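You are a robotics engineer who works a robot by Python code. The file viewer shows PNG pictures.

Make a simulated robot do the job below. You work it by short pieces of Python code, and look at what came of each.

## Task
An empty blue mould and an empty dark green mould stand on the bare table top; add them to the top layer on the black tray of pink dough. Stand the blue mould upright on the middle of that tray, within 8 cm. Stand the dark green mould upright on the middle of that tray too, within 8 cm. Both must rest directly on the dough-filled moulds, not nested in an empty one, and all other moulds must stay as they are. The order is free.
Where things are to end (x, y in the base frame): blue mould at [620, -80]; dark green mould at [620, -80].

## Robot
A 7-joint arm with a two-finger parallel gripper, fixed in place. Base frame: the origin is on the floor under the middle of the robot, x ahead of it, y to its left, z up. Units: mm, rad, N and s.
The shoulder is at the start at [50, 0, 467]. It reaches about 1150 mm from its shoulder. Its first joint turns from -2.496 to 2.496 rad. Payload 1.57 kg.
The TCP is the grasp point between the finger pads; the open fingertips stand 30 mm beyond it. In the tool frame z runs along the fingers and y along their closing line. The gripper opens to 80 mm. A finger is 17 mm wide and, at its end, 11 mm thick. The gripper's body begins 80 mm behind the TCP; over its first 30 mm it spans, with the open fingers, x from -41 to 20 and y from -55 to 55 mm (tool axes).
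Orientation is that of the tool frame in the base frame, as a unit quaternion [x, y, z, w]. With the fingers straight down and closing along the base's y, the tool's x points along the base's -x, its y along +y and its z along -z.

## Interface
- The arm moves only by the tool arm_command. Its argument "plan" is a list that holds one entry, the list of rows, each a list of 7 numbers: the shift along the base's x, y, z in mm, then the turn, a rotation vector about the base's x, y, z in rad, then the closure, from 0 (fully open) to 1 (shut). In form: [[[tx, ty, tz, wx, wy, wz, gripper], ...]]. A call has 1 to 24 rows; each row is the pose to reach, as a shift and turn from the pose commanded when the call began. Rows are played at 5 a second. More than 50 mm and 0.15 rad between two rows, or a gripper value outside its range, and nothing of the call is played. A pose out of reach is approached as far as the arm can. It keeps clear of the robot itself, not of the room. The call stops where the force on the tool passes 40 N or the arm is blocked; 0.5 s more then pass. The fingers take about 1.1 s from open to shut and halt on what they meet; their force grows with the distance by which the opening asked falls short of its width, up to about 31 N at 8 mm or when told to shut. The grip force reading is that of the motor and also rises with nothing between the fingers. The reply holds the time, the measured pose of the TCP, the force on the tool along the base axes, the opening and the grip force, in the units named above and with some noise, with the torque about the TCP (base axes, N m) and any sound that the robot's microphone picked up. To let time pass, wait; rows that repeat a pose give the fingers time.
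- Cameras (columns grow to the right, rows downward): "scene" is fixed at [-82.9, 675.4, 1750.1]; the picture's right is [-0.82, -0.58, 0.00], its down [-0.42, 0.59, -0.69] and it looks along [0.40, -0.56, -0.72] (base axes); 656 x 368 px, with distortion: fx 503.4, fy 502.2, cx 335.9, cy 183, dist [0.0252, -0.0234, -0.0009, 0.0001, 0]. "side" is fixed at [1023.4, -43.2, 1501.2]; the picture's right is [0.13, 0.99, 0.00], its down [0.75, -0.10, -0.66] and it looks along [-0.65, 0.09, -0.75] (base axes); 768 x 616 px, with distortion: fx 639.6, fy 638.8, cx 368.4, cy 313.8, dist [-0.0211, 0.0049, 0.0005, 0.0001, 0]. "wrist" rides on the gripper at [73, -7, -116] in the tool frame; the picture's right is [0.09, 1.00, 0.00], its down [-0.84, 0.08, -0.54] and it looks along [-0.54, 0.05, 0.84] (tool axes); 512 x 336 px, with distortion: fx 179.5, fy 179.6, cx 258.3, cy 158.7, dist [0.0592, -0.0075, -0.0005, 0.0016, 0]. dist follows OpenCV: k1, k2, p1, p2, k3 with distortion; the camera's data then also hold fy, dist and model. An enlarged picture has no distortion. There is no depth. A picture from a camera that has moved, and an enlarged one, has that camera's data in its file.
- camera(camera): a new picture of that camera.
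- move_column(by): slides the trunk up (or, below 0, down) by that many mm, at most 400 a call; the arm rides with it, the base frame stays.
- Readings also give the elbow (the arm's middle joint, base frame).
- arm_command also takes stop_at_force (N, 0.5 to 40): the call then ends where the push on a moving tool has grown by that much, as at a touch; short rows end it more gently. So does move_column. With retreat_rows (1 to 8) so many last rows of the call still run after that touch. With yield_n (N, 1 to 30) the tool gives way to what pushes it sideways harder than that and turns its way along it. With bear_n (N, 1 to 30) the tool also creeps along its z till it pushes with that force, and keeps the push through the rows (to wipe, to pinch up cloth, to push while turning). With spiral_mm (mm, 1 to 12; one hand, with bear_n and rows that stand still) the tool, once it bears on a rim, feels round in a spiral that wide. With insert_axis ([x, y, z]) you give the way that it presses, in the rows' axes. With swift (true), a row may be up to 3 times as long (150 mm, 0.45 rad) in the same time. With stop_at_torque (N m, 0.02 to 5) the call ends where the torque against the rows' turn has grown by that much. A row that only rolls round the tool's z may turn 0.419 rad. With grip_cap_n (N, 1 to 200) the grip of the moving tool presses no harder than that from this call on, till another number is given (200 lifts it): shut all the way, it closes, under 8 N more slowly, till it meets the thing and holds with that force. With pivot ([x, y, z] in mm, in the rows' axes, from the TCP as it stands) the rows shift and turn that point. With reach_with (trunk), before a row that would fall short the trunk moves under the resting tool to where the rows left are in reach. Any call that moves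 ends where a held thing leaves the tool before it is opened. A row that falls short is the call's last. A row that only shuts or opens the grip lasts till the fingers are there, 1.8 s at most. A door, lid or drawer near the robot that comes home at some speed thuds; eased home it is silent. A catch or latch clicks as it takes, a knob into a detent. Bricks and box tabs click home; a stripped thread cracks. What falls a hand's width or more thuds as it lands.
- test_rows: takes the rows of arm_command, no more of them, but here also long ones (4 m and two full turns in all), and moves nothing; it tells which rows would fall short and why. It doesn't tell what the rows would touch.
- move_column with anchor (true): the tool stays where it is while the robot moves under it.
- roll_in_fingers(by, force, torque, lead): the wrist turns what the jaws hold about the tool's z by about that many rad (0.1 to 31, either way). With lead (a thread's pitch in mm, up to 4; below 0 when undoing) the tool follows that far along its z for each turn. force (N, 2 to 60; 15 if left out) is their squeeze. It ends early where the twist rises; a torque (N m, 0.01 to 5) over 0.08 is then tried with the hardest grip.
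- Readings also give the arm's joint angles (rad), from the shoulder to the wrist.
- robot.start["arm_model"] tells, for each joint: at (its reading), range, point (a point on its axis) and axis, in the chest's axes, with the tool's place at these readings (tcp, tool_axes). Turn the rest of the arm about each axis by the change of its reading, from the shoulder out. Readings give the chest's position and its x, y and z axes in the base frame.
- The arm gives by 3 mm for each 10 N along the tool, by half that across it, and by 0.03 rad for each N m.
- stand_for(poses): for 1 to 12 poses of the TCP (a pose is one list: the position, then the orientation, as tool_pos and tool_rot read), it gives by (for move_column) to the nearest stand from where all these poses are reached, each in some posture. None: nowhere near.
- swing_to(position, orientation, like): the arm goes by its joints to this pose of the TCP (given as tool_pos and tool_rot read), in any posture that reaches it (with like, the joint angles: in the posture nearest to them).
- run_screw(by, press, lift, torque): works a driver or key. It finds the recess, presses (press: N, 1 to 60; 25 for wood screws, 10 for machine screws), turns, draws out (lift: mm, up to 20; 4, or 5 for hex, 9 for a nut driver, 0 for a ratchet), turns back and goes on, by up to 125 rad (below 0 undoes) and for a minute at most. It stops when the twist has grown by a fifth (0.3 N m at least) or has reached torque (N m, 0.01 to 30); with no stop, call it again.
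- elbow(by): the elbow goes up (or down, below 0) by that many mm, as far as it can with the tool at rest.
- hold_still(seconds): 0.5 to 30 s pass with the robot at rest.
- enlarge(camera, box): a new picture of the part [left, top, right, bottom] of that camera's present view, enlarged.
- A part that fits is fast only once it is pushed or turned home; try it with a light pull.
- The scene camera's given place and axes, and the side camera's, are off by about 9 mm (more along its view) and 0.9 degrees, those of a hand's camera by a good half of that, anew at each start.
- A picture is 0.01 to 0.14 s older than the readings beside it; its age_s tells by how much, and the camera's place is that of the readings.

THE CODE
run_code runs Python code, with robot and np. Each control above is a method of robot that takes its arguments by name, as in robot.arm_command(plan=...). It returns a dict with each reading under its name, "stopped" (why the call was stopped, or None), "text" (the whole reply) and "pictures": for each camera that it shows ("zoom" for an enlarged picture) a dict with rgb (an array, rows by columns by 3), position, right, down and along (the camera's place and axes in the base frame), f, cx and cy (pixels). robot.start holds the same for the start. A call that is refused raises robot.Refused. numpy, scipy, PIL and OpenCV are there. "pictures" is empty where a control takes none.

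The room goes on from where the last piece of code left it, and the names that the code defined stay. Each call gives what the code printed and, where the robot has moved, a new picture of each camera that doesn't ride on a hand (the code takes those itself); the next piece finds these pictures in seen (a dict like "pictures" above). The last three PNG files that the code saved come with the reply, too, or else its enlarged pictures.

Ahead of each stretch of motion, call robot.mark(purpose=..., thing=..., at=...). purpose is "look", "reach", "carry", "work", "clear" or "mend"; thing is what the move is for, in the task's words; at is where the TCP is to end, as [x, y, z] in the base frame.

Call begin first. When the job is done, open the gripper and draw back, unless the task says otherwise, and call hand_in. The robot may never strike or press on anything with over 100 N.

Request:
begin()

```text
The code runs in /workdir/runs/start0.
t: 0.0
tool_pos: [296.4, -242.9, 737.4]
tool_rot: [0.0, 1.0, 0.0, 0.0]
force: [-0.1, 0.1, -1.1]
wrist_torque: [0.02, 0.03, 0.0]
grip_width: 80.1
gripper_force: 0.0
joint angles: [0.672, -0.031, 0.086, 0.422, -0.171, 0.515, -0.653]
elbow: [113.9, -102.1, 1056.5]
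trunk travel left (down, up): [-187.0, 23.0]
chest position: [0.7, 0.2, 550.0]
chest axes: [[1.0, 0.0, -0.0001], [0.0, 1.0, -0.0001], [0.0001, 0.0001, 1.0]]
at 0 s; pictures: scene, side
```

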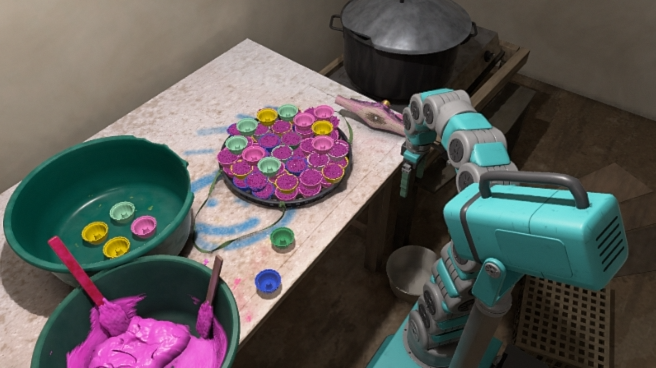

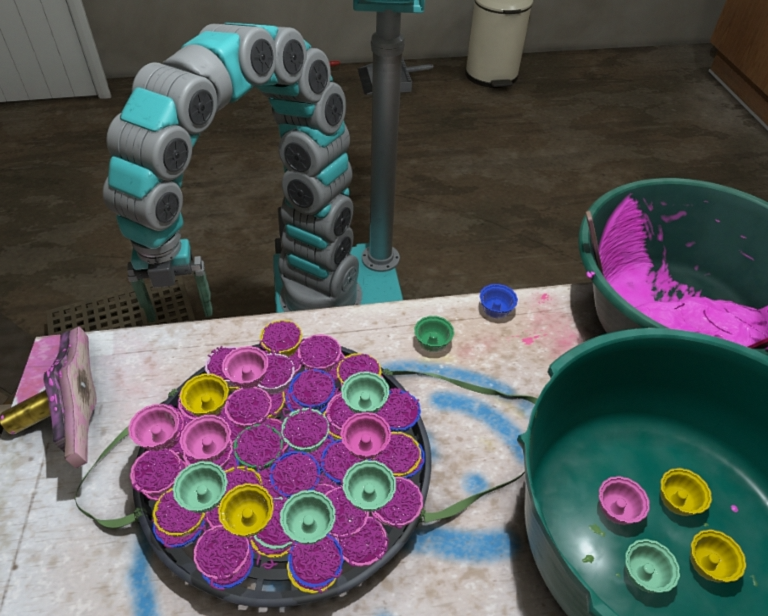

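```python
from PIL import Image
import cv2, json
print(robot.start.keys())
for k,v in robot.start.items():
    if k not in('pictures','text'): print(k,v)
for c,p in robot.start['pictures'].items():
    print(c,{k:v for k,v in p.items() if k!='rgb'})
z1=robot.enlarge(camera='side',box=[110,300,450,616])['pictures']['zoom']
z2=robot.enlarge(camera='side',box=[400,260,540,372])['pictures']['zoom']
z3=robot.enlarge(camera='scene',box=[205,90,365,215])['pictures']['zoom']
for i,z in enumerate([z1,z2,z3]):
    print(z['rgb'].shape,{k:v for k,v in z.items() if k!='rgb'})
    Image.fromarray(z['rgb']).save(f'z{i+1}.png')
```

```text
dict_keys(['stopped', 'text', 't', 'tool_pos', 'tool_rot', 'force', 'wrist_torque', 'grip_width', 'gripper_force', 'joint angles', 'elbow', 'trunk travel left (down, up)', 'chest position', 'chest axes', 'pictures', 'arm_model'])
stopped None
t 0.0
tool_pos [296.4, -242.9, 737.4]
tool_rot [0.0, 1.0, 0.0, 0.0]
force [-0.1, 0.1, -1.1]
wrist_torque [0.02, 0.03, 0.0]
grip_width 80.1
gripper_force 0.0
joint angles [0.672, -0.031, 0.086, 0.422, -0.171, 0.515, -0.653]
elbow [113.9, -102.1, 1056.5]
trunk travel left (down, up) [-187.0, 23.0]
chest position [0.7, 0.2, 550.0]
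chest axes [[1.0, 0.0, -0.0001], [0.0, 1.0, -0.0001], [0.0001, 0.0001, 1.0]]
arm_model {'at': [0.67282, -0.03089, 0.08552, 0.42272, -0.17034, 0.51522, -0.65328], 'range': [[-2.46091, 2.46091], [-0.41888, 0.64577], [-0.62832, 0.62832], [-0.29671, 0.64577], [-2.86234, 2.86234], [-0.68068, 0.68068], [-3.00197, 3.00197]], 'point': [[50.0, 0.0, -84.7], [44.7, 4.1, 144.0], [30.5, 7.6, 287.1], [112.2, -102.6, 504.1], [169.3, -146.3, 502.2], [296.7, -243.6, 400.9], [296.7, -243.5, 340.9]], 'axis': [[0.0001, 0.0001, -1.0], [1.8695, 2.3462, 0.0003], [1.5574, -1.241, 0.1854], [2.4069, 3.1219, 0.6787], [0.7944, -0.6069, -0.0256], [1.8212, 2.3839, 0.0006], [0.0, 0.0003, -1.0]], 'slides': [False, False, False, False, False, False, False], 'tcp': [296.7, -243.5, 185.9], 'tool_axes': [[-1.0, -0.0008, 0.0], [-0.0008, 1.0, 0.0003], [0.0, 0.0003, -1.0]]}
scene {'position': array([ -82.9,  675.4, 1750.1]), 'right': array([-0.8161, -0.578 ,  0.    ]), 'down': array([-0.4186,  0.5911, -0.6895]), 'along': array([ 0.3985, -0.5627, -0.7243]), 'f': 503.4, 'cx': 335.9, 'cy': 183.0, 'fy': 502.2, 'dist': array([ 0.0252, -0.0234, -0.0009,  0.0001,  0.    ]), 'model': 'radial', 'age_s': 0.043}
wrist {'position': array([ 223.2, -249.3,  854.7]), 'right': array([-0.0924,  0.9957, -0.0017]), 'down': array([0.8364, 0.0785, 0.5424]), 'along': array([ 0.5402,  0.0487, -0.8402]), 'f': 179.5, 'cx': 258.3, 'cy': 158.7, 'fy': 179.6, 'dist': array([ 0.0592, -0.0075, -0.0005,  0.0016,  0.    ]), 'model': 'radial', 'age_s': 0.043}
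side {'position': array([1023.4,  -43.2, 1501.2]), 'right': array([0.1303, 0.9915, 0.    ]), 'down': array([ 0.7478, -0.0983, -0.6566]), 'along': array([-0.651 ,  0.0856, -0.7542]), 'f': 639.6, 'cx': 368.4, 'cy': 313.8, 'fy': 638.8, 'dist': array([-0.0211,  0.0049,  0.0005,  0.0001,  0.    ]), 'model': 'radial', 'age_s': 0.023}
(614, 768, 3) {'position': array([1023.4,  -43.2, 1501.2]), 'right': array([0.1303, 0.9915, 0.    ]), 'down': array([ 0.7478, -0.0983, -0.6566]), 'along': array([-0.651 ,  0.0856, -0.7542]), 'f': 1233.4, 'cx': 555.9, 'cy': 26.8, 'age_s': 0.023}
(614, 768, 3) {'position': array([1023.4,  -43.2, 1501.2]), 'right': array([0.1303, 0.9915, 0.    ]), 'down': array([ 0.7478, -0.0983, -0.6566]), 'along': array([-0.651 ,  0.0856, -0.7542]), 'f': 3497.7, 'cx': -172.6, 'cy': 295.3, 'age_s': 0.023}
(373, 656, 3) {'position': array([ -82.9,  675.4, 1750.1]), 'right': array([-0.8161, -0.578 ,  0.    ]), 'down': array([-0.4186,  0.5911, -0.6895]), 'along': array([ 0.3985, -0.5627, -0.7243]), 'f': 1500.1, 'cx': 479.3, 'cy': 277.3, 'age_s': 0.043}
at 0 s; pictures: z1.png, z2.png, z3.png
```

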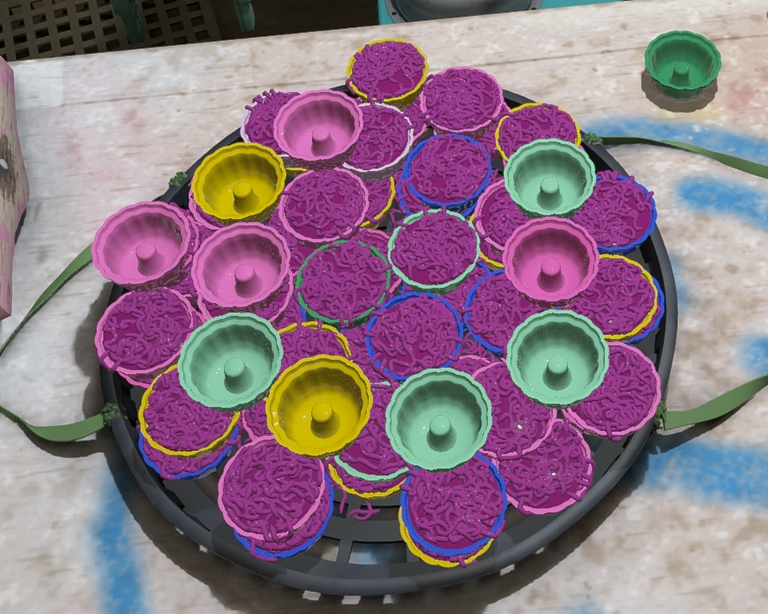

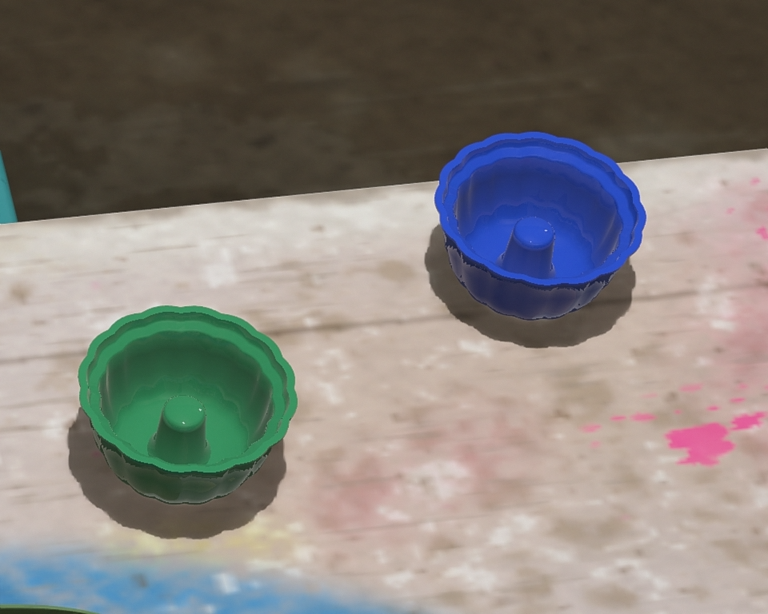

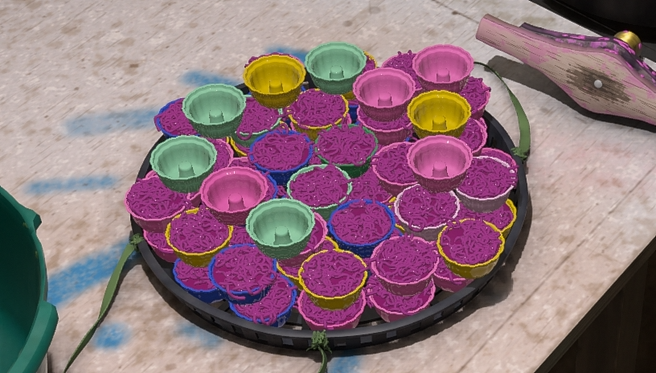

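```python
w0=robot.camera(camera='wrist')['pictures']['wrist']
Image.fromarray(w0['rgb']).resize((1024,672),Image.LANCZOS).save('w0.png')
z4=robot.enlarge(camera='scene',box=[220,220,350,305])['pictures']['zoom']
z5=robot.enlarge(camera='scene',box=[235,110,335,175])['pictures']['zoom']
for n,z in (('z4',z4),('z5',z5)):
    print(z['rgb'].shape,{k:v for k,v in z.items() if k!='rgb'})
    im=Image.fromarray(z['rgb']); im.resize((im.width*2,im.height*2),Image.LANCZOS).save(n+'.png')
```

```text
(373, 656, 3) {'position': array([ -82.9,  675.4, 1750.1]), 'right': array([-0.8161, -0.578 ,  0.    ]), 'down': array([-0.4186,  0.5911, -0.6895]), 'along': array([ 0.3985, -0.5627, -0.7243]), 'f': 2204.7, 'cx': 550.3, 'cy': -162.3, 'age_s': 0.043}
(373, 656, 3) {'position': array([ -82.9,  675.4, 1750.1]), 'right': array([-0.8161, -0.578 ,  0.    ]), 'down': array([-0.4186,  0.5911, -0.6895]), 'along': array([ 0.3985, -0.5627, -0.7243]), 'f': 2883.0, 'cx': 619.1, 'cy': 418.6, 'age_s': 0.043}
at 0 s; pictures: w0.png, z4.png, z5.png
```

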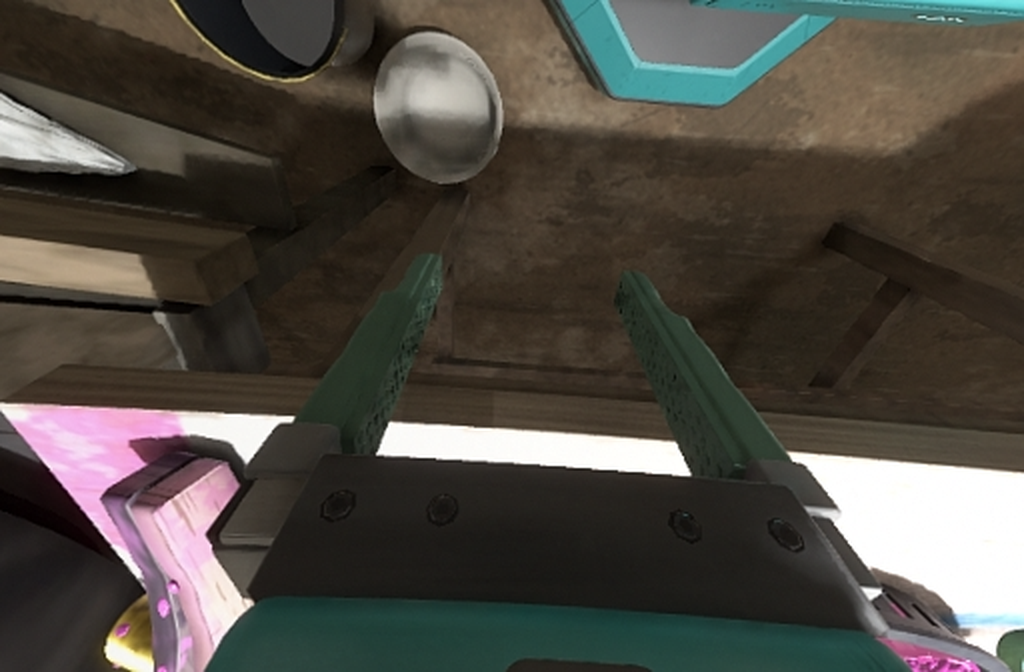

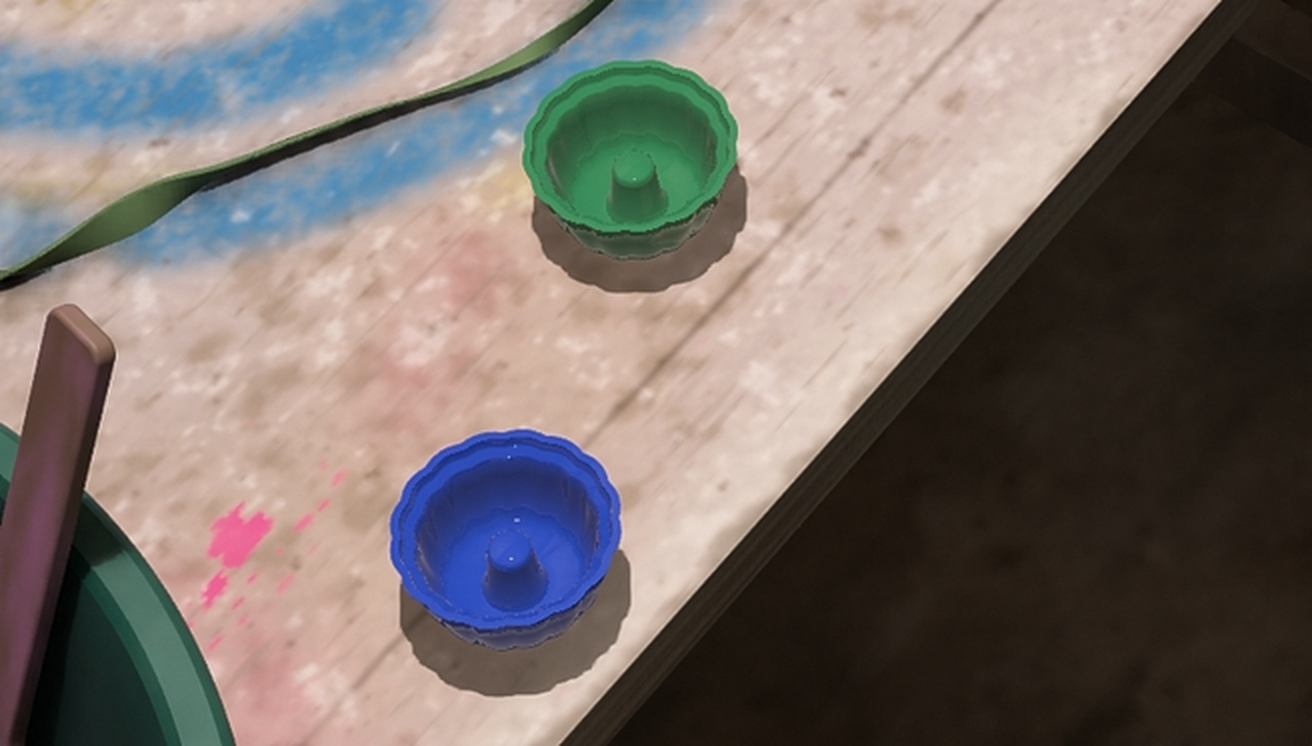

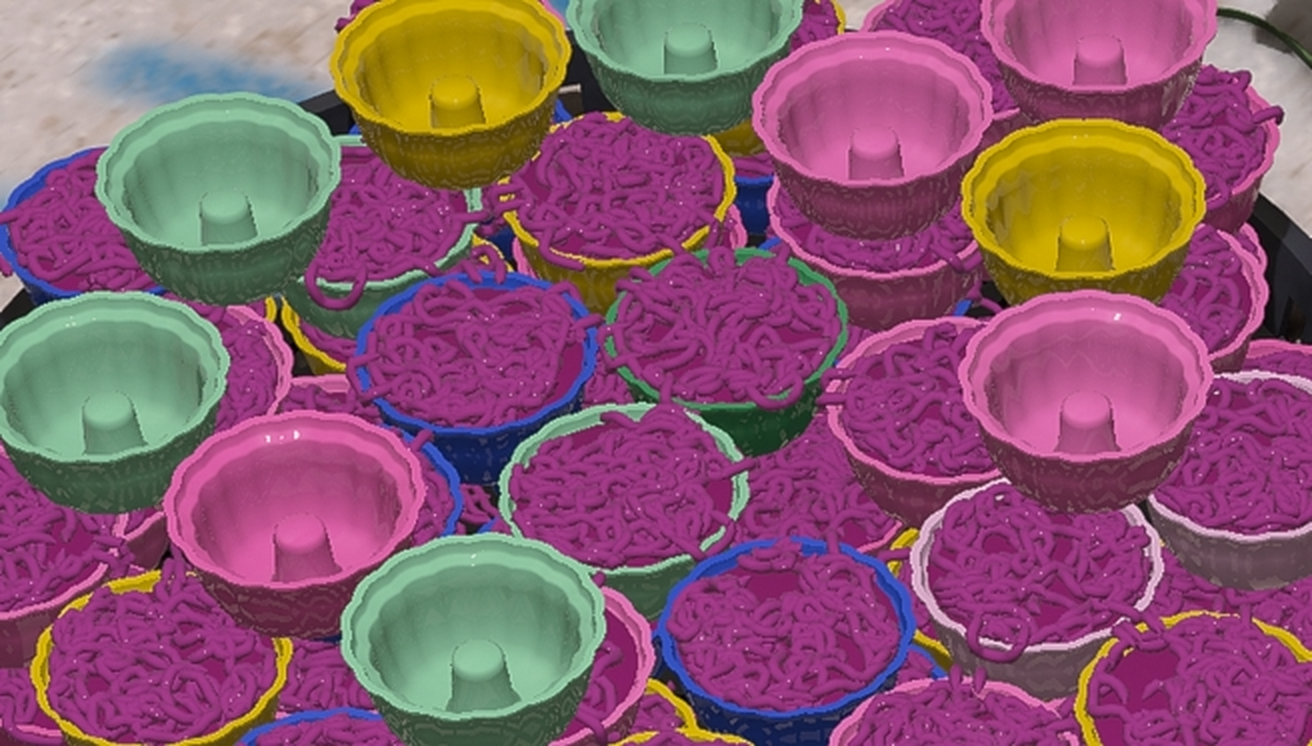

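```python
def ray(p,u,v):
    if 'dist' in p and p.get('dist') is not None:
        K=np.array([[p['f'],0,p['cx']],[0,p.get('fy',p['f']),p['cy']],[0,0,1]])
        x,y=cv2.undistortPoints(np.array([[[u,v]]],float),K,np.array(p['dist'],float)).ravel()
    else:
        x=(u-p['cx'])/p['f'];y=(v-p['cy'])/p['f']
    d=x*np.array(p['right'])+y*np.array(p['down'])+np.array(p['along'])
    return np.array(p['position'],float),d/np.linalg.norm(d)
def tri(*rs):
    A=np.zeros((3,3));b=np.zeros(3)
    for o,d in rs:
        M=np.eye(3)-np.outer(d,d);A+=M;b+=M@o
    X=np.linalg.solve(A,b)
    return X,[np.linalg.norm(np.cross(X-o,d)) for o,d in rs]
def onz(p,u,v,z):
    o,d=ray(p,u,v);return o+d*(z-o[2])/d[2]
def proj(p,X):
    X=np.atleast_2d(X)-np.array(p['position'])
    R=np.array([p['right'],p['down'],p['along']]);c=X@R.T
    if p.get('dist') is not None:
        K=np.array([[p['f'],0,p['cx']],[0,p.get('fy',p['f']),p['cy']],[0,0,1]])
        return cv2.projectPoints(c,np.zeros(3),np.zeros(3),K,np.array(p['dist'],float))[0].reshape(-1,2)
    return np.c_[p['f']*c[:,0]/c[:,2]+p['cx'],p['f']*c[:,1]/c[:,2]+p['cy']]
np.set_printoptions(precision=1,suppress=True)
pts={'A':((318,126),(440,157)),'B':((238,181),(439,110)),'C':((144,243),(443,63)),'D':((241,265),(385,87)),'E':((230,358),(336,61)),'F':((319,404),(274,73)),'G':((439,418),(214,104)),'H':((557,357),(183,157)),'I':((551,258),(235,189)),'J':((549,177),(281,221)),
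'fgreen':((343,281),(346,144)),'fmint':((434,250),(320,186)),'fblue':((415,336),(281,151)),'fblue2':((447,171),(362,221)),'fpink':((324,205),(403,163)),'fyel':((387,70),(470,241))}
for k,(a,b) in pts.items():
    print(k,*tri(ray(z1,*a),ray(z3,*b)))
print('green',*tri(ray(z2,188,389),ray(z4,315.5,73)))
print('blue',*tri(ray(z2,540,208),ray(z4,253,264.5)))
```

```text
A [ 527.9 -131.6  848.1] [np.float64(4.079960625976635), np.float64(4.079960625976649)]
B [ 566.1 -181.6  850.2] [np.float64(3.8970723504365026), np.float64(3.897072350436563)]
C [ 603.8 -237.4  851.1] [np.float64(2.507762992718197), np.float64(2.5077629927180562)]
D [ 627.1 -177.9  850.7] [np.float64(3.3541435182650217), np.float64(3.3541435182650727)]
E [ 688.  -181.   852.3] [np.float64(4.039515029453226), np.float64(4.03951502945321)]
F [ 722.7 -131.1  854. ] [np.float64(4.085145730897674), np.float64(4.08514573089776)]
G [739.  -65.8 852.6] [np.float64(4.7758816969658655), np.float64(4.775881696965788)]
H [712.    3.6 851.6] [np.float64(5.767229672645347), np.float64(5.767229672645344)]
I [647.2   7.9 850.4] [np.float64(5.084502792709813), np.float64(5.0845027927098965)]
J [588.8  14.3 849.5] [np.float64(5.278374004716082), np.float64(5.2783740047161185)]
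fgreen [ 628.9 -120.3  820.5] [np.float64(4.516555103515106), np.float64(4.516555103515281)]
fmint [613.1 -63.  818.6] [np.float64(4.558361477872066), np.float64(4.558361477872079)]
fblue [671.9 -77.9 820.3] [np.float64(4.82437952091361), np.float64(4.824379520913536)]
fblue2 [553.9 -50.2 818. ] [np.float64(4.9048619830218305), np.float64(4.904861983021894)]
fpink [ 570.6 -131.6  818.9] [np.float64(4.614505811988061), np.float64(4.614505811988092)]
fyel [461.6 -86.2 817.2] [np.float64(4.959915724642593), np.float64(4.959915724642705)]
green [450.5 135.7 779.4] [np.float64(7.1242572342949915), np.float64(7.124257234295056)]
blue [397.9 248.  777.7] [np.float64(8.413353758922135), np.float64(8.413353758922238)]
at 0 s; pictures: none, as the robot has not moved
```

```python
g1=robot.enlarge(camera='side',box=[110,235,240,339])['pictures']['zoom']
g2=robot.enlarge(camera='scene',box=[365,135,475,205])['pictures']['zoom']
T0=np.array(robot.start['tool_pos'])
def draw(p,pts,name,s=1,col=(255,0,0)):
    im=np.array(Image.fromarray(p['rgb']).resize((p['rgb'].shape[1]*s,p['rgb'].shape[0]*s),Image.LANCZOS))
    for q in proj(p,np.array(pts)):
        cv2.circle(im,(int(round((q[0]+.5)*s-.5)),int(round((q[1]+.5)*s-.5))),2,col,-1)
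    Image.fromarray(im).save(name)
tips=[T0+[dx,sy*dy,-30] for dx in(-8.5,8.5) for sy in(-1,1) for dy in(40,51)]
draw(g1,tips,'g1.png',1);draw(g2,tips,'g2.png',2)
draw(w0,tips,'w0.png',3)
print(proj(g1,np.array(tips)),proj(g2,np.array(tips)))
```

```text
[[337.8 447. ]
 [298.  450.8]
 [625.3 419.4]
 [664.5 415.6]
 [333.3 492.4]
 [293.  496.3]
 [623.7 464.2]
 [663.4 460.4]] [[347.9 250.3]
 [357.7 238.3]
 [274.4 340.8]
 [263.9 353.7]
 [320.1 237.2]
 [330.  225.3]
 [246.  326.8]
 [235.5 339.6]]
at 0 s; pictures: g1.png, g2.png, w0.png
```

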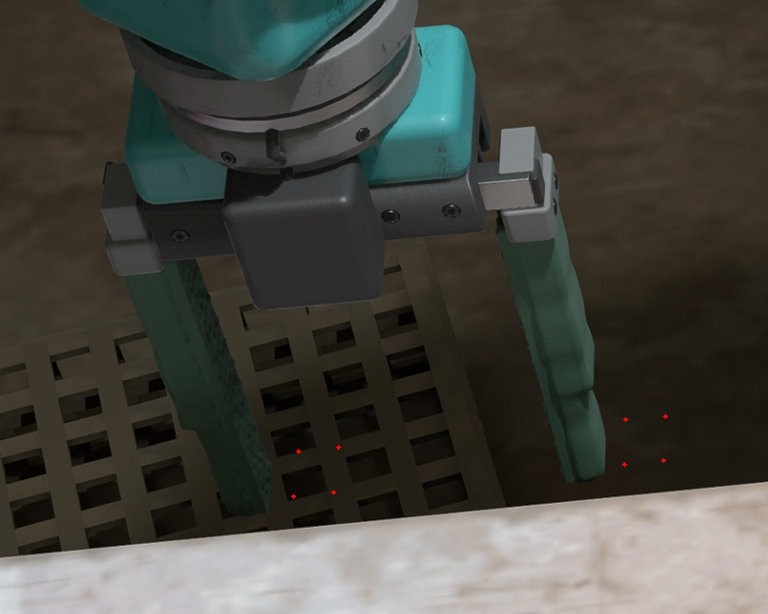

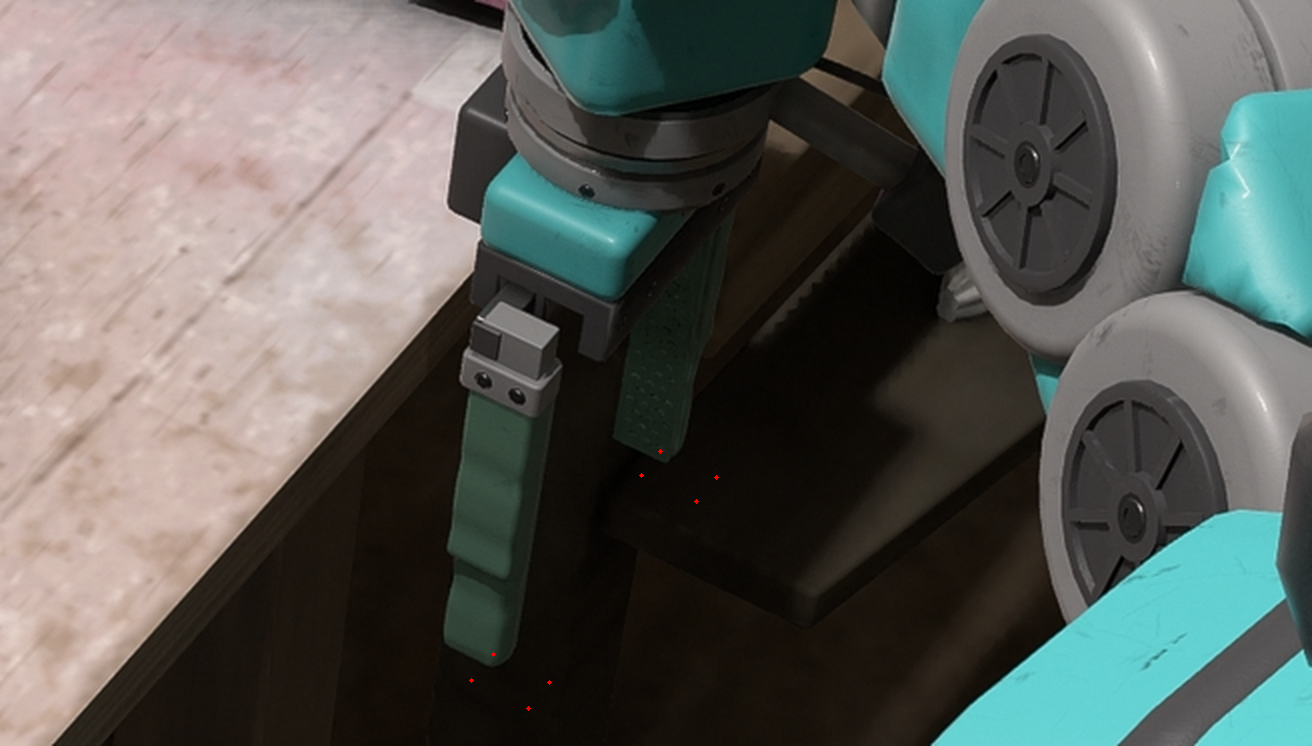

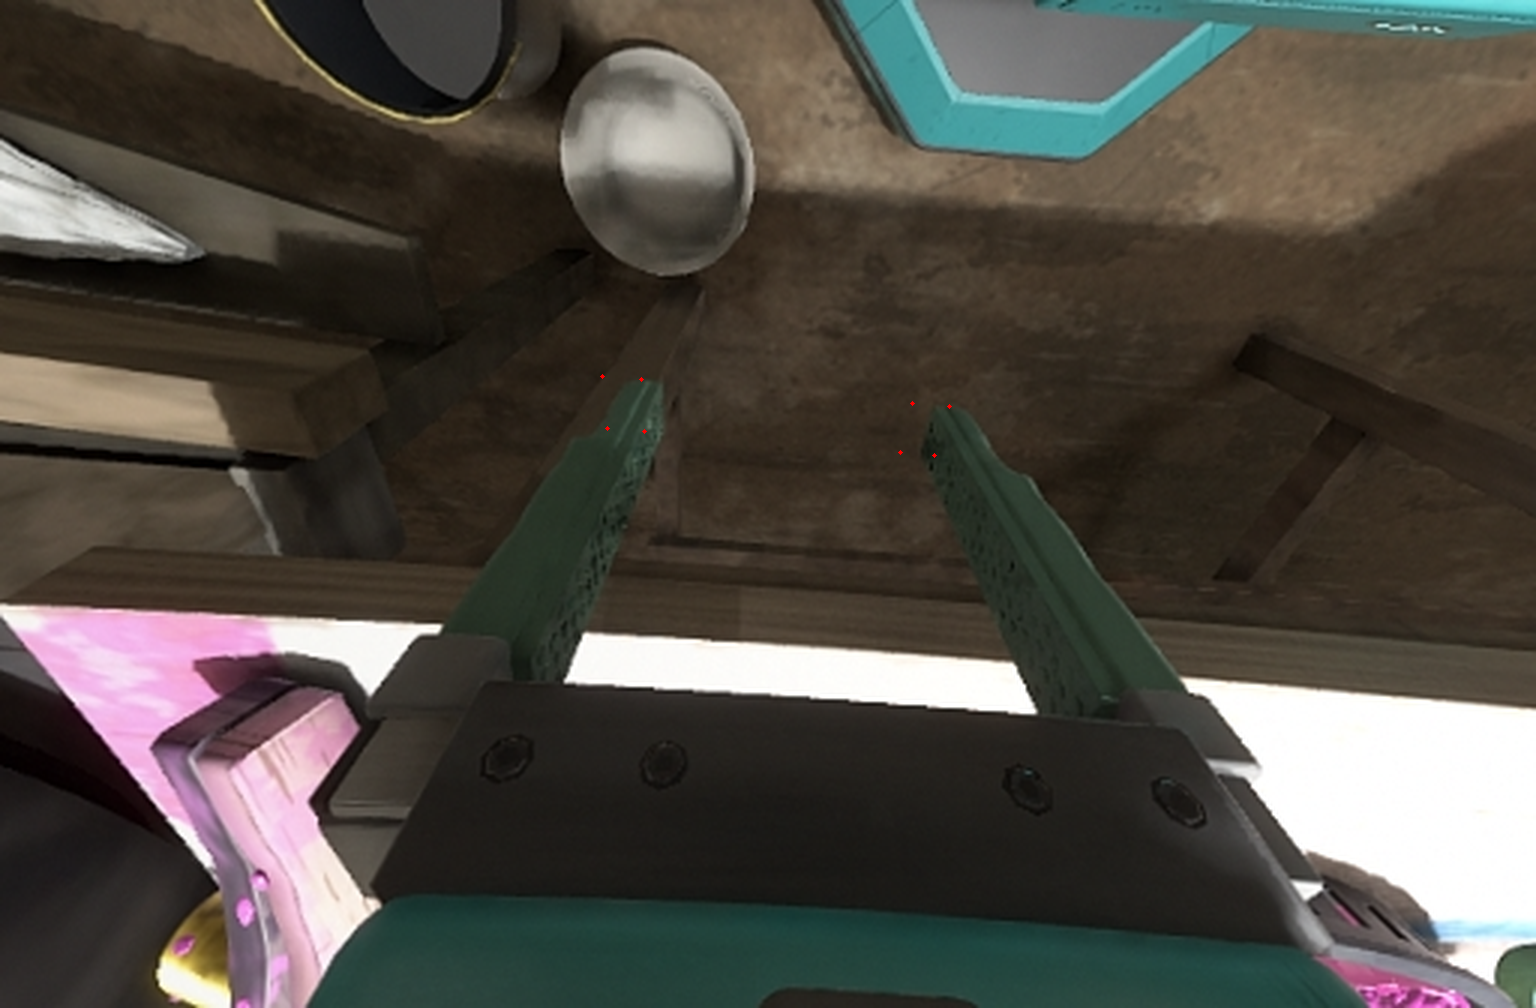

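```python
b1=robot.enlarge(camera='side',box=[470,160,768,400])['pictures']['zoom']
b2=robot.enlarge(camera='scene',box=[60,190,320,368])['pictures']['zoom']
b3=robot.enlarge(camera='side',box=[560,450,768,616])['pictures']['zoom']
Image.fromarray(b1['rgb']).save('b1.png');Image.fromarray(b3['rgb']).save('b3.png')
im=Image.fromarray(b2['rgb']); im.resize((im.width*2,im.height*2),Image.LANCZOS).save('b2.png')
```

```text
at 0 s; pictures: b1.png, b3.png, b2.png
```

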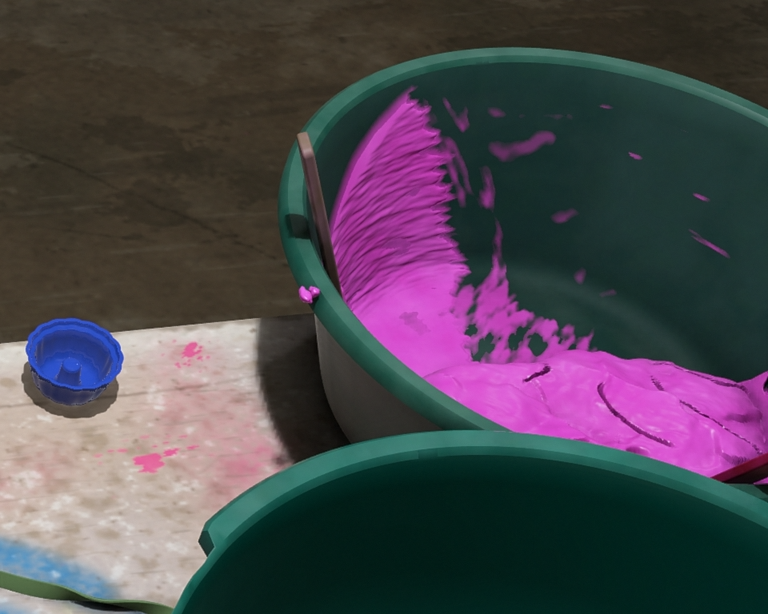

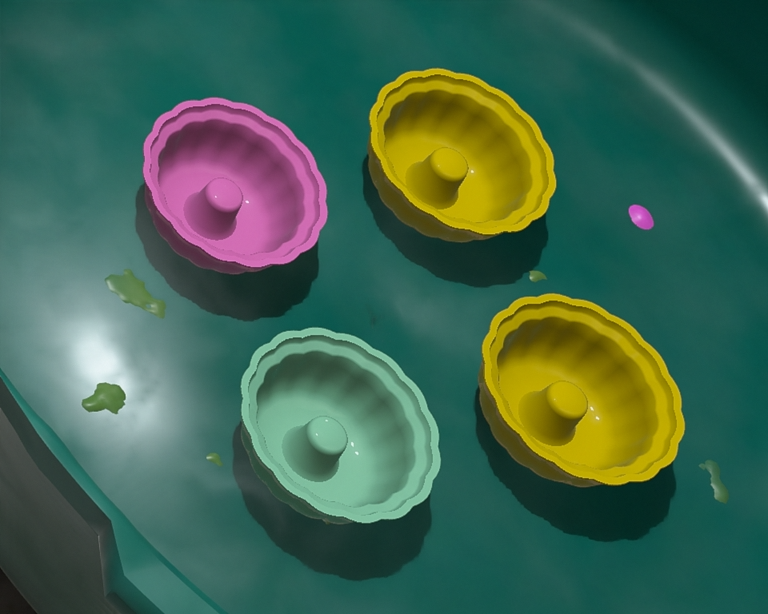

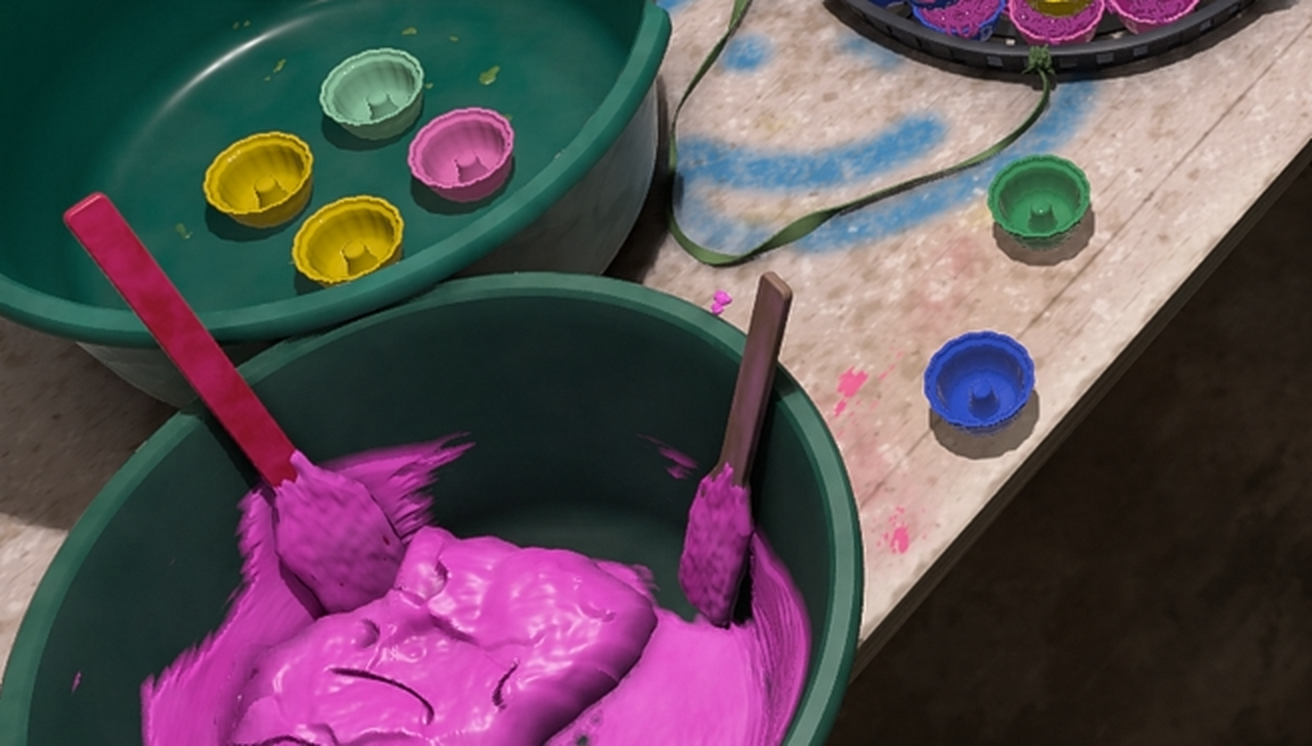

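```python
from scipy.optimize import least_squares
from scipy.spatial.transform import Rotation as Rot
def corr(p,c):
    q=dict(p);R=np.array([p['right'],p['down'],p['along']],float)
    U,_,Vt=np.linalg.svd(R);R=U@Vt
    q['position']=np.array(p['position'])+R.T@c[:3]
    R2=Rot.from_rotvec(c[3:6]).as_matrix()@R
    q['right'],q['down'],q['along']=R2
    return q
h=lambda u,v,s=2:((u+.5)/s-.5,(v+.5)/s-.5)
obs={k:[('side',z1,a,1.5),('scene',z3,b,1.0)] for k,(a,b) in pts.items()}
obs['green']=[('side',z2,(188,389),2),('scene',z4,h(631,146),1)]
obs['blue']=[('side',z2,(540,208),2),('scene',z4,h(506,529),1)]
obs['bp']=[('side',b3,(235,183),2),('scene',b2,h(461,148),.8)]
obs['by1']=[('side',b3,(462,152),2),('scene',b2,h(348,239),.8)]
obs['by2']=[('side',b3,(583,389),2),('scene',b2,h(258,173),.8)]
obs['bm']=[('side',b3,(340,425),2),('scene',b2,h(372,87),.8)]
obs['spat']=[('side',b1,(304,140),3),('scene',b2,h(777,281),1.5)]
obs['blob']=[('side',b1,(309,294),2),('scene',b2,h(721,301),1.5)]
obs['splat']=[('side',b1,(149,462),2),('scene',b2,h(850,382),1.5)]
obs['splat2']=[('side',b1,(191,350),2),('scene',b2,h(900,540),1.5)]
known=[('side',g1,(416.5,497),T0+[8.5,0,-30],4),('scene',g2,h(640.5,449.5),T0+[0,-40.5,-30],2),('scene',g2,h(470.5,657),T0+[0,49,-30],3)]
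names=list(obs)
X0={k:tri(*[ray(p,*uv) for _,p,uv,_ in obs[k]])[0] for k in names}
groups=[list('ABCDEFGHIJ'),['fgreen','fmint','fblue','fblue2','fpink','fyel'],['green','blue'],['bp','by1','by2','bm'],['splat','splat2']]
def res(x):
    C={'side':x[:6],'scene':x[6:12]};X=dict(zip(names,x[12:].reshape(-1,3)))
    r=[]
    for c in C.values(): r+=list(c[:3]/[6,6,10])+list(c[3:]/0.010)
    for k in names:
        for cn,p,uv,s in obs[k]: r+=list((proj(corr(p,C[cn]),X[k])[0]-uv)/s)
    for cn,p,uv,P,s in known: r+=list((proj(corr(p,C[cn]),P)[0]-uv)/s)
    for g in groups:
        z=np.array([X[k][2] for k in g]);r+=list((z-z.mean())/0.7)
    return np.array(r)
s=least_squares(res,np.r_[np.zeros(12),np.array([X0[k] for k in names]).ravel()],x_scale='jac')
C={'side':s.x[:6],'scene':s.x[6:12]};X=dict(zip(names,s.x[12:].reshape(-1,3)))
print(s.cost,len(s.fun));print({k:(v[:3],np.degrees(v[3:])) for k,v in C.items()})
for k in names:print(k,X[k])
for cn,p,uv,P,_ in known: print(proj(corr(p,C[cn]),P)[0]-uv)
```

```text
5.820507723093808 146
{'side': (array([ 2.2, -0.5, -0.2]), array([-0.2, -0.8, -0.2])), 'scene': (array([2.2, 0.8, 2.4]), array([ 0.4, -0.2,  0.3]))}
A [ 516.9 -122.8  843.2]
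B [ 555.1 -173.7  843.5]
C [ 592.8 -230.2  843.5]
D [ 616.4 -170.7  843.3]
E [ 677.7 -174.7  843.4]
F [ 712.8 -125.   843.8]
G [729.6 -59.2 843.4]
H [702.6  11.  843.4]
I [637.3  15.9 843.4]
J [578.6  22.9 843.5]
fgreen [ 618.3 -112.8  812.6]
fmint [602.7 -54.8 812.3]
fblue [661.8 -70.5 812.4]
fblue2 [543.3 -41.4 812.4]
fpink [ 559.7 -123.4  812.4]
fyel [450.6 -76.8 812.6]
green [440.8 145.9 776.9]
blue [389.  258.6 776.9]
bp [734.1 316.7 781. ]
by1 [734.2 396.4 781. ]
by2 [813.9 396.7 781.1]
bm [813.8 316.9 781. ]
spat [411.6 347.5 952.9]
blob [464.  346.9 891.3]
splat [457.7 289.6 750.4]
splat2 [372.5 344.2 750.2]
[1.7 1. ]
[0.1 0.6]
[ 1.5 -2.4]
at 0 s; pictures: none, as the robot has not moved
```

```python
S0=corr(robot.start['pictures']['side'],C['side'])
for uv in[(60,335),(300,311),(560,285)]:print('edge',onz(S0,*uv,750))
cmd=T0.copy()
def bez(P,n=400):
    P=np.array(P,float);t=np.linspace(0,1,n)[:,None]
    from math import comb
    k=len(P)-1
    return sum(comb(k,i)*t**i*(1-t)**(k-i)*P[i] for i in range(k+1))
def timed(path,vmax=42,acc=14):
    L=np.r_[0,np.cumsum(np.linalg.norm(np.diff(path,axis=0),axis=1))]
    for n in range(1,60):
        v=np.array([min(vmax,acc*(i+.6),acc*(n-i-.6)) for i in range(n)])
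        if v.sum()>=L[-1]:break
    s=np.cumsum(v)/v.sum()*L[-1]
    return np.array([np.interp(s,L,path[:,j]) for j in range(3)]).T
def rows(P,g,yaw=0):
    n=len(P);g=np.broadcast_to(g,(n,));t=np.arange(1,n+1)/n;e=t*t*(3-2*t)
    return [[*map(float,P[i]-cmd),0.,0.,float(yaw*e[i]),float(g[i])] for i in range(n)]
def go(P,g,yaw=0,**kw):
    global cmd
    r=robot.arm_command(plan=[rows(P,g,yaw)],**kw)
    cmd=np.array(P[-1],float) if not r['stopped'] else np.array(r['tool_pos'])
    print(r['text']);return r
P=timed(bez([cmd,[296,-215,890],[385,90,890],[441,146,840]]))
print(P)
print(robot.test_rows(plan=[rows(P,0)])['text'])
Q=np.array([[441,146,840],[441,146,792],[441,146,920],[662,-70,920],[662,-70,855],[662,-70,920],[389,259,900],[389,259,792],[389,259,900],[600,-58,920],[600,-58,855]],float)
print(robot.test_rows(plan=[rows(Q,0)])['text'])
```

```text
edge [ 350.7 -412.4  750. ]
edge [351.  -47.5 750. ]
edge [351.  377.6 750. ]
[[ 296.5 -241.2  745.2]
 [ 297.4 -234.2  765.1]
 [ 301.3 -215.6  793.6]
 [ 308.7 -186.5  819.4]
 [ 318.1 -152.9  838.3]
 [ 328.8 -117.2  851.7]
 [ 340.5  -80.4  861. ]
 [ 352.9  -43.2  866.7]
 [ 366.2   -5.9  869.5]
 [ 380.4   31.2  869.4]
 [ 395.7   67.7  866.2]
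 [ 412.5  103.   859.5]
 [ 427.8  129.3  850.4]
 [ 437.9  142.7  842.7]
 [ 441.   146.   840. ]]
every row is in reach
would fall short: row 3, 4, 5, 6, 7, 8, 9, 10, 11 (row 3: joint 6 at its end (1 is at the shoulder); short by 63.0 mm and 0.0 rad; no clear posture reaches the last pose from here; it does with the tool turned by [0.192, -0.192, 0.0] rad about the base axes; with reach_with the robot looks for a place from which the rows are in reach)
at 0 s; pictures: scene, side
```

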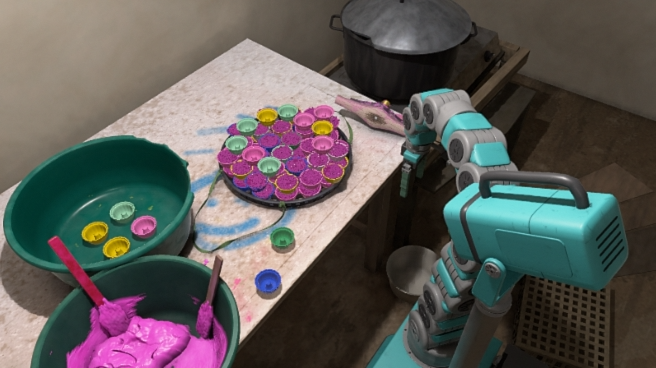

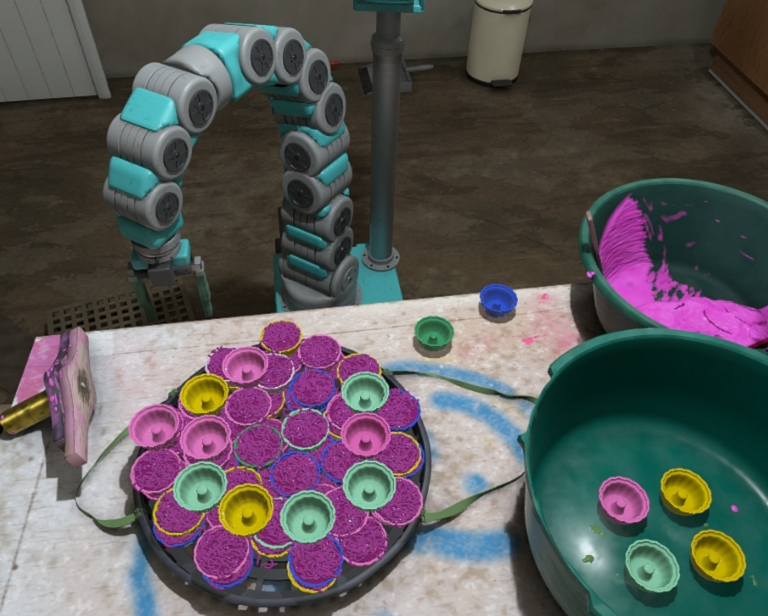

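```python
R0=Rot.from_quat([0,1,0,0])
def ori(yaw,tilt): return Rot.from_euler('z',yaw,degrees=True)*Rot.from_euler('y',-tilt,degrees=True)*R0
print(ori(0,30).as_matrix())
cmdR=R0
def row(p,R,g=0): return [*map(float,np.array(p)-cmd),*map(float,(R*cmdR.inv()).as_rotvec()),float(g)]
for p in([662,-70,850],[662,-70,915],[600,-58,915],[520,40,915],[441,146,900],[441,146,790],[389,259,790]):
    yaw=np.degrees(np.arctan2(p[1],p[0]-50))
    for t in(15,20,25,30,35,40,45):
        r=robot.test_rows(plan=[[row([400,-50,850],ori(0,15)),row(p,ori(yaw,t))]])
        sf=robot.stand_for(poses=[[*p,*map(float,ori(yaw,t).as_quat())]])
        print(p,t,r['text'][:130],'|',sf['text'][:60])
```

```text
[[-0.9  0.   0.5]
 [ 0.   1.   0. ]
 [-0.5  0.  -0.9]]
[662, -70, 850] 15 every row is in reach | by: 0.0
[662, -70, 850] 20 every row is in reach | by: 0.0
[662, -70, 850] 25 every row is in reach | by: 0.0
[662, -70, 850] 30 every row is in reach | by: 0.0
[662, -70, 850] 35 every row is in reach | by: 0.0
[662, -70, 850] 40 every row is in reach | by: 0.0
[662, -70, 850] 45 every row is in reach | by: 0.0
[662, -70, 915] 15 would fall short: row 2 (row 2: joint 6 at its end (1 is at the shoulder); short by 64.0 mm and 0.017 rad; no clear posture reache | by: None
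[662, -70, 915] 20 would fall short: row 2 (row 2: joint 6 at its end (1 is at the shoulder); short by 24.0 mm and 0.017 rad; no clear posture reache | by: None
[662, -70, 915] 25 every row is in reach | by: 0.0
[662, -70, 915] 30 every row is in reach | by: 0.0
[662, -70, 915] 35 every row is in reach | by: 0.0
[662, -70, 915] 40 every row is in reach | by: 0.0
[662, -70, 915] 45 every row is in reach | by: 0.0
[600, -58, 915] 15 would fall short: row 2 (row 2: joint 6 at its end (1 is at the shoulder); short by 18.0 mm and 0.017 rad; no clear posture reache | by: None
[600, -58, 915] 20 every row is in reach | by: 0.0
[600, -58, 915] 25 every row is in reach | by: 0.0
[600, -58, 915] 30 every row is in reach | by: 0.0
[600, -58, 915] 35 every row is in reach | by: 0.0
[600, -58, 915] 40 every row is in reach | by: 0.0
[600, -58, 915] 45 every row is in reach | by: 0.0
[520, 40, 915] 15 every row is in reach | by: 0.0
[520, 40, 915] 20 every row is in reach | by: 0.0
[520, 40, 915] 25 every row is in reach | by: 0.0
[520, 40, 915] 30 every row is in reach | by: 0.0
[520, 40, 915] 35 every row is in reach | by: 0.0
[520, 40, 915] 40 every row is in reach | by: 0.0
[520, 40, 915] 45 every row is in reach | by: 0.0
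[441, 146, 900] 15 every row is in reach | by: 0.0
[441, 146, 900] 20 every row is in reach | by: 0.0
[441, 146, 900] 25 every row is in reach | by: 0.0
[441, 146, 900] 30 every row is in reach | by: 0.0
[441, 146, 900] 35 every row is in reach | by: 0.0
[441, 146, 900] 40 every row is in reach | by: 0.0
[441, 146, 900] 45 every row is in reach | by: 0.0
[441, 146, 790] 15 every row is in reach | by: 0.0
[441, 146, 790] 20 every row is in reach | by: 0.0
[441, 146, 790] 25 every row is in reach | by: 0.0
[441, 146, 790] 30 every row is in reach | by: 0.0
[441, 146, 790] 35 every row is in reach | by: 0.0
[441, 146, 790] 40 every row is in reach | by: 0.0
[441, 146, 790] 45 every row is in reach | by: 0.0
[389, 259, 790] 15 every row is in reach | by: 0.0
[389, 259, 790] 20 every row is in reach | by: 0.0
[389, 259, 790] 25 every row is in reach | by: 0.0
[389, 259, 790] 30 every row is in reach | by: 0.0
[389, 259, 790] 35 every row is in reach | by: 0.0
[389, 259, 790] 40 every row is in reach | by: 0.0
[389, 259, 790] 45 every row is in reach | by: 0.0
at 0 s; pictures: scene, side
```

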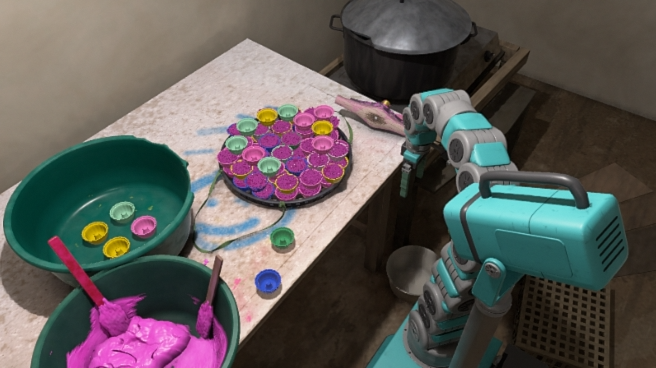

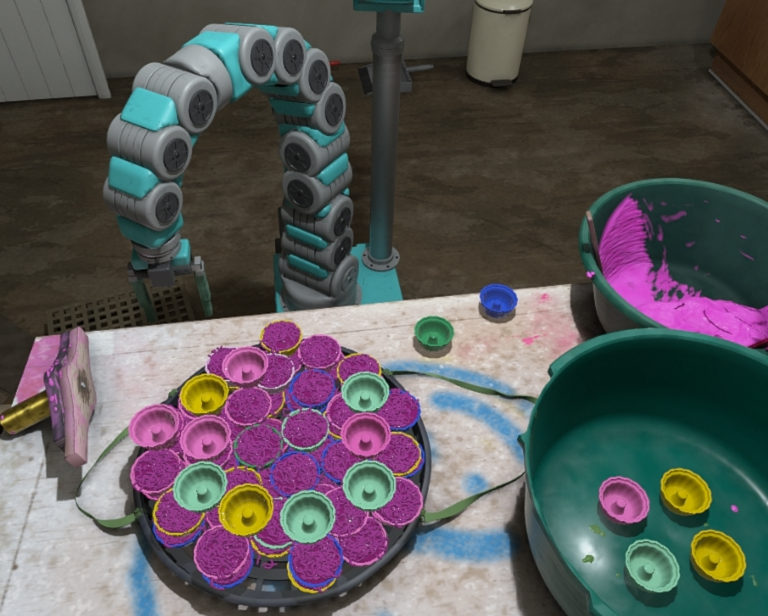

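```python
from scipy.spatial.transform import Slerp
TILT=25;GO=16
def tcp(G,R): return np.array(G,float)-GO*R.as_matrix()[:,2]
def rows(P,g,R=None,span=(0,1)):
    n=len(P);g=np.broadcast_to(g,(n,))
    L=np.cumsum(np.linalg.norm(np.diff(np.vstack([cmd,P]),axis=0),axis=1))
    t=np.clip((np.arange(1,n+1)/n-span[0])/(span[1]-span[0]),0,1);e=t*t*(3-2*t)
    w=np.zeros(3) if R is None else (R*cmdR.inv()).as_rotvec()
    return [[*map(float,P[i]-cmd),*map(float,w*e[i]),float(g[i])] for i in range(n)]
def go(P,g,R=None,span=(0,1),**kw):
    global cmd,cmdR
    pl=[rows(P,g,R,span)]
    t=robot.test_rows(plan=pl)['text']
    assert t.startswith('every row'),t
    r=robot.arm_command(plan=pl,**kw)
    if not r['stopped']:
        cmd=np.array(P[-1],float); cmdR=cmdR if R is None else R
    else:
        cmd=np.array(r['tool_pos']); cmdR=Rot.from_quat(r['tool_rot'])
    print(r['text']);return r
Rg=ori(20,TILT)
Hg=tcp([440.8,145.9,775],Rg)-45*Rg.as_matrix()[:,2]
print(Hg)
P=timed(bez([cmd,[296,-215,860],[365,80,880],Hg]))
robot.mark(purpose='reach',thing='dark green mould',at=[float(v) for v in tcp([440.8,145.9,775],Rg)])
r=go(P,0,Rg)
w1=robot.camera(camera='wrist')['pictures']['wrist'];r1=r
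s1=robot.enlarge(camera='side',box=[370,260,500,364])['pictures']['zoom']
c1=robot.enlarge(camera='scene',box=[230,195,345,260])['pictures']['zoom']
def tipsof(r,w=None):
    w=r['grip_width'] if w is None else w
    M=Rot.from_quat(r['tool_rot']).as_matrix()
    return [np.array(r['tool_pos'])+M@[dx,sy*(w/2+dy),30] for dx in(-8.5,8.5) for sy in(-1,1) for dy in(0,11)]
def circ(c,rad=29.3,n=24):
    a=np.linspace(0,2*np.pi,n,endpoint=False);return list(np.array(c)+rad*np.c_[np.cos(a),np.sin(a),0*a])
draw(corr(s1,C['side']),tipsof(r)+circ(X['green']),'a.png',1)
draw(corr(c1,C['scene']),tipsof(r)+circ(X['green']),'b.png',2)
draw(w1,tipsof(r)+circ(X['green']),'c.png',3)
```

```text
[416.6 137.1 830.3]
t: 3.9
tool_pos: [419.5, 135.1, 831.7]
tool_rot: [-0.169, 0.962, 0.038, 0.213]
force: [0.0, 0.5, 0.4]
wrist_torque: [-0.02, -0.02, 0.01]
grip_width: 80.1
gripper_force: 0.1
joint angles: [-0.176, -0.084, -0.101, 0.415, 0.284, 0.436, -0.194]
elbow: [78.9, 59.6, 1068.3]
joints allow a turn about the tool's z of: [0.0, -3.84]
trunk travel left (down, up): [-187.0, 23.0]
chest position: [0.1, 0.6, 551.9]
chest axes: [[1.0, 0.0, 0.0], [0.0, 1.0, -0.0014], [0.0, 0.0014, 1.0]]
at 4 s; pictures: scene, side, a.png, b.png, c.png
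```

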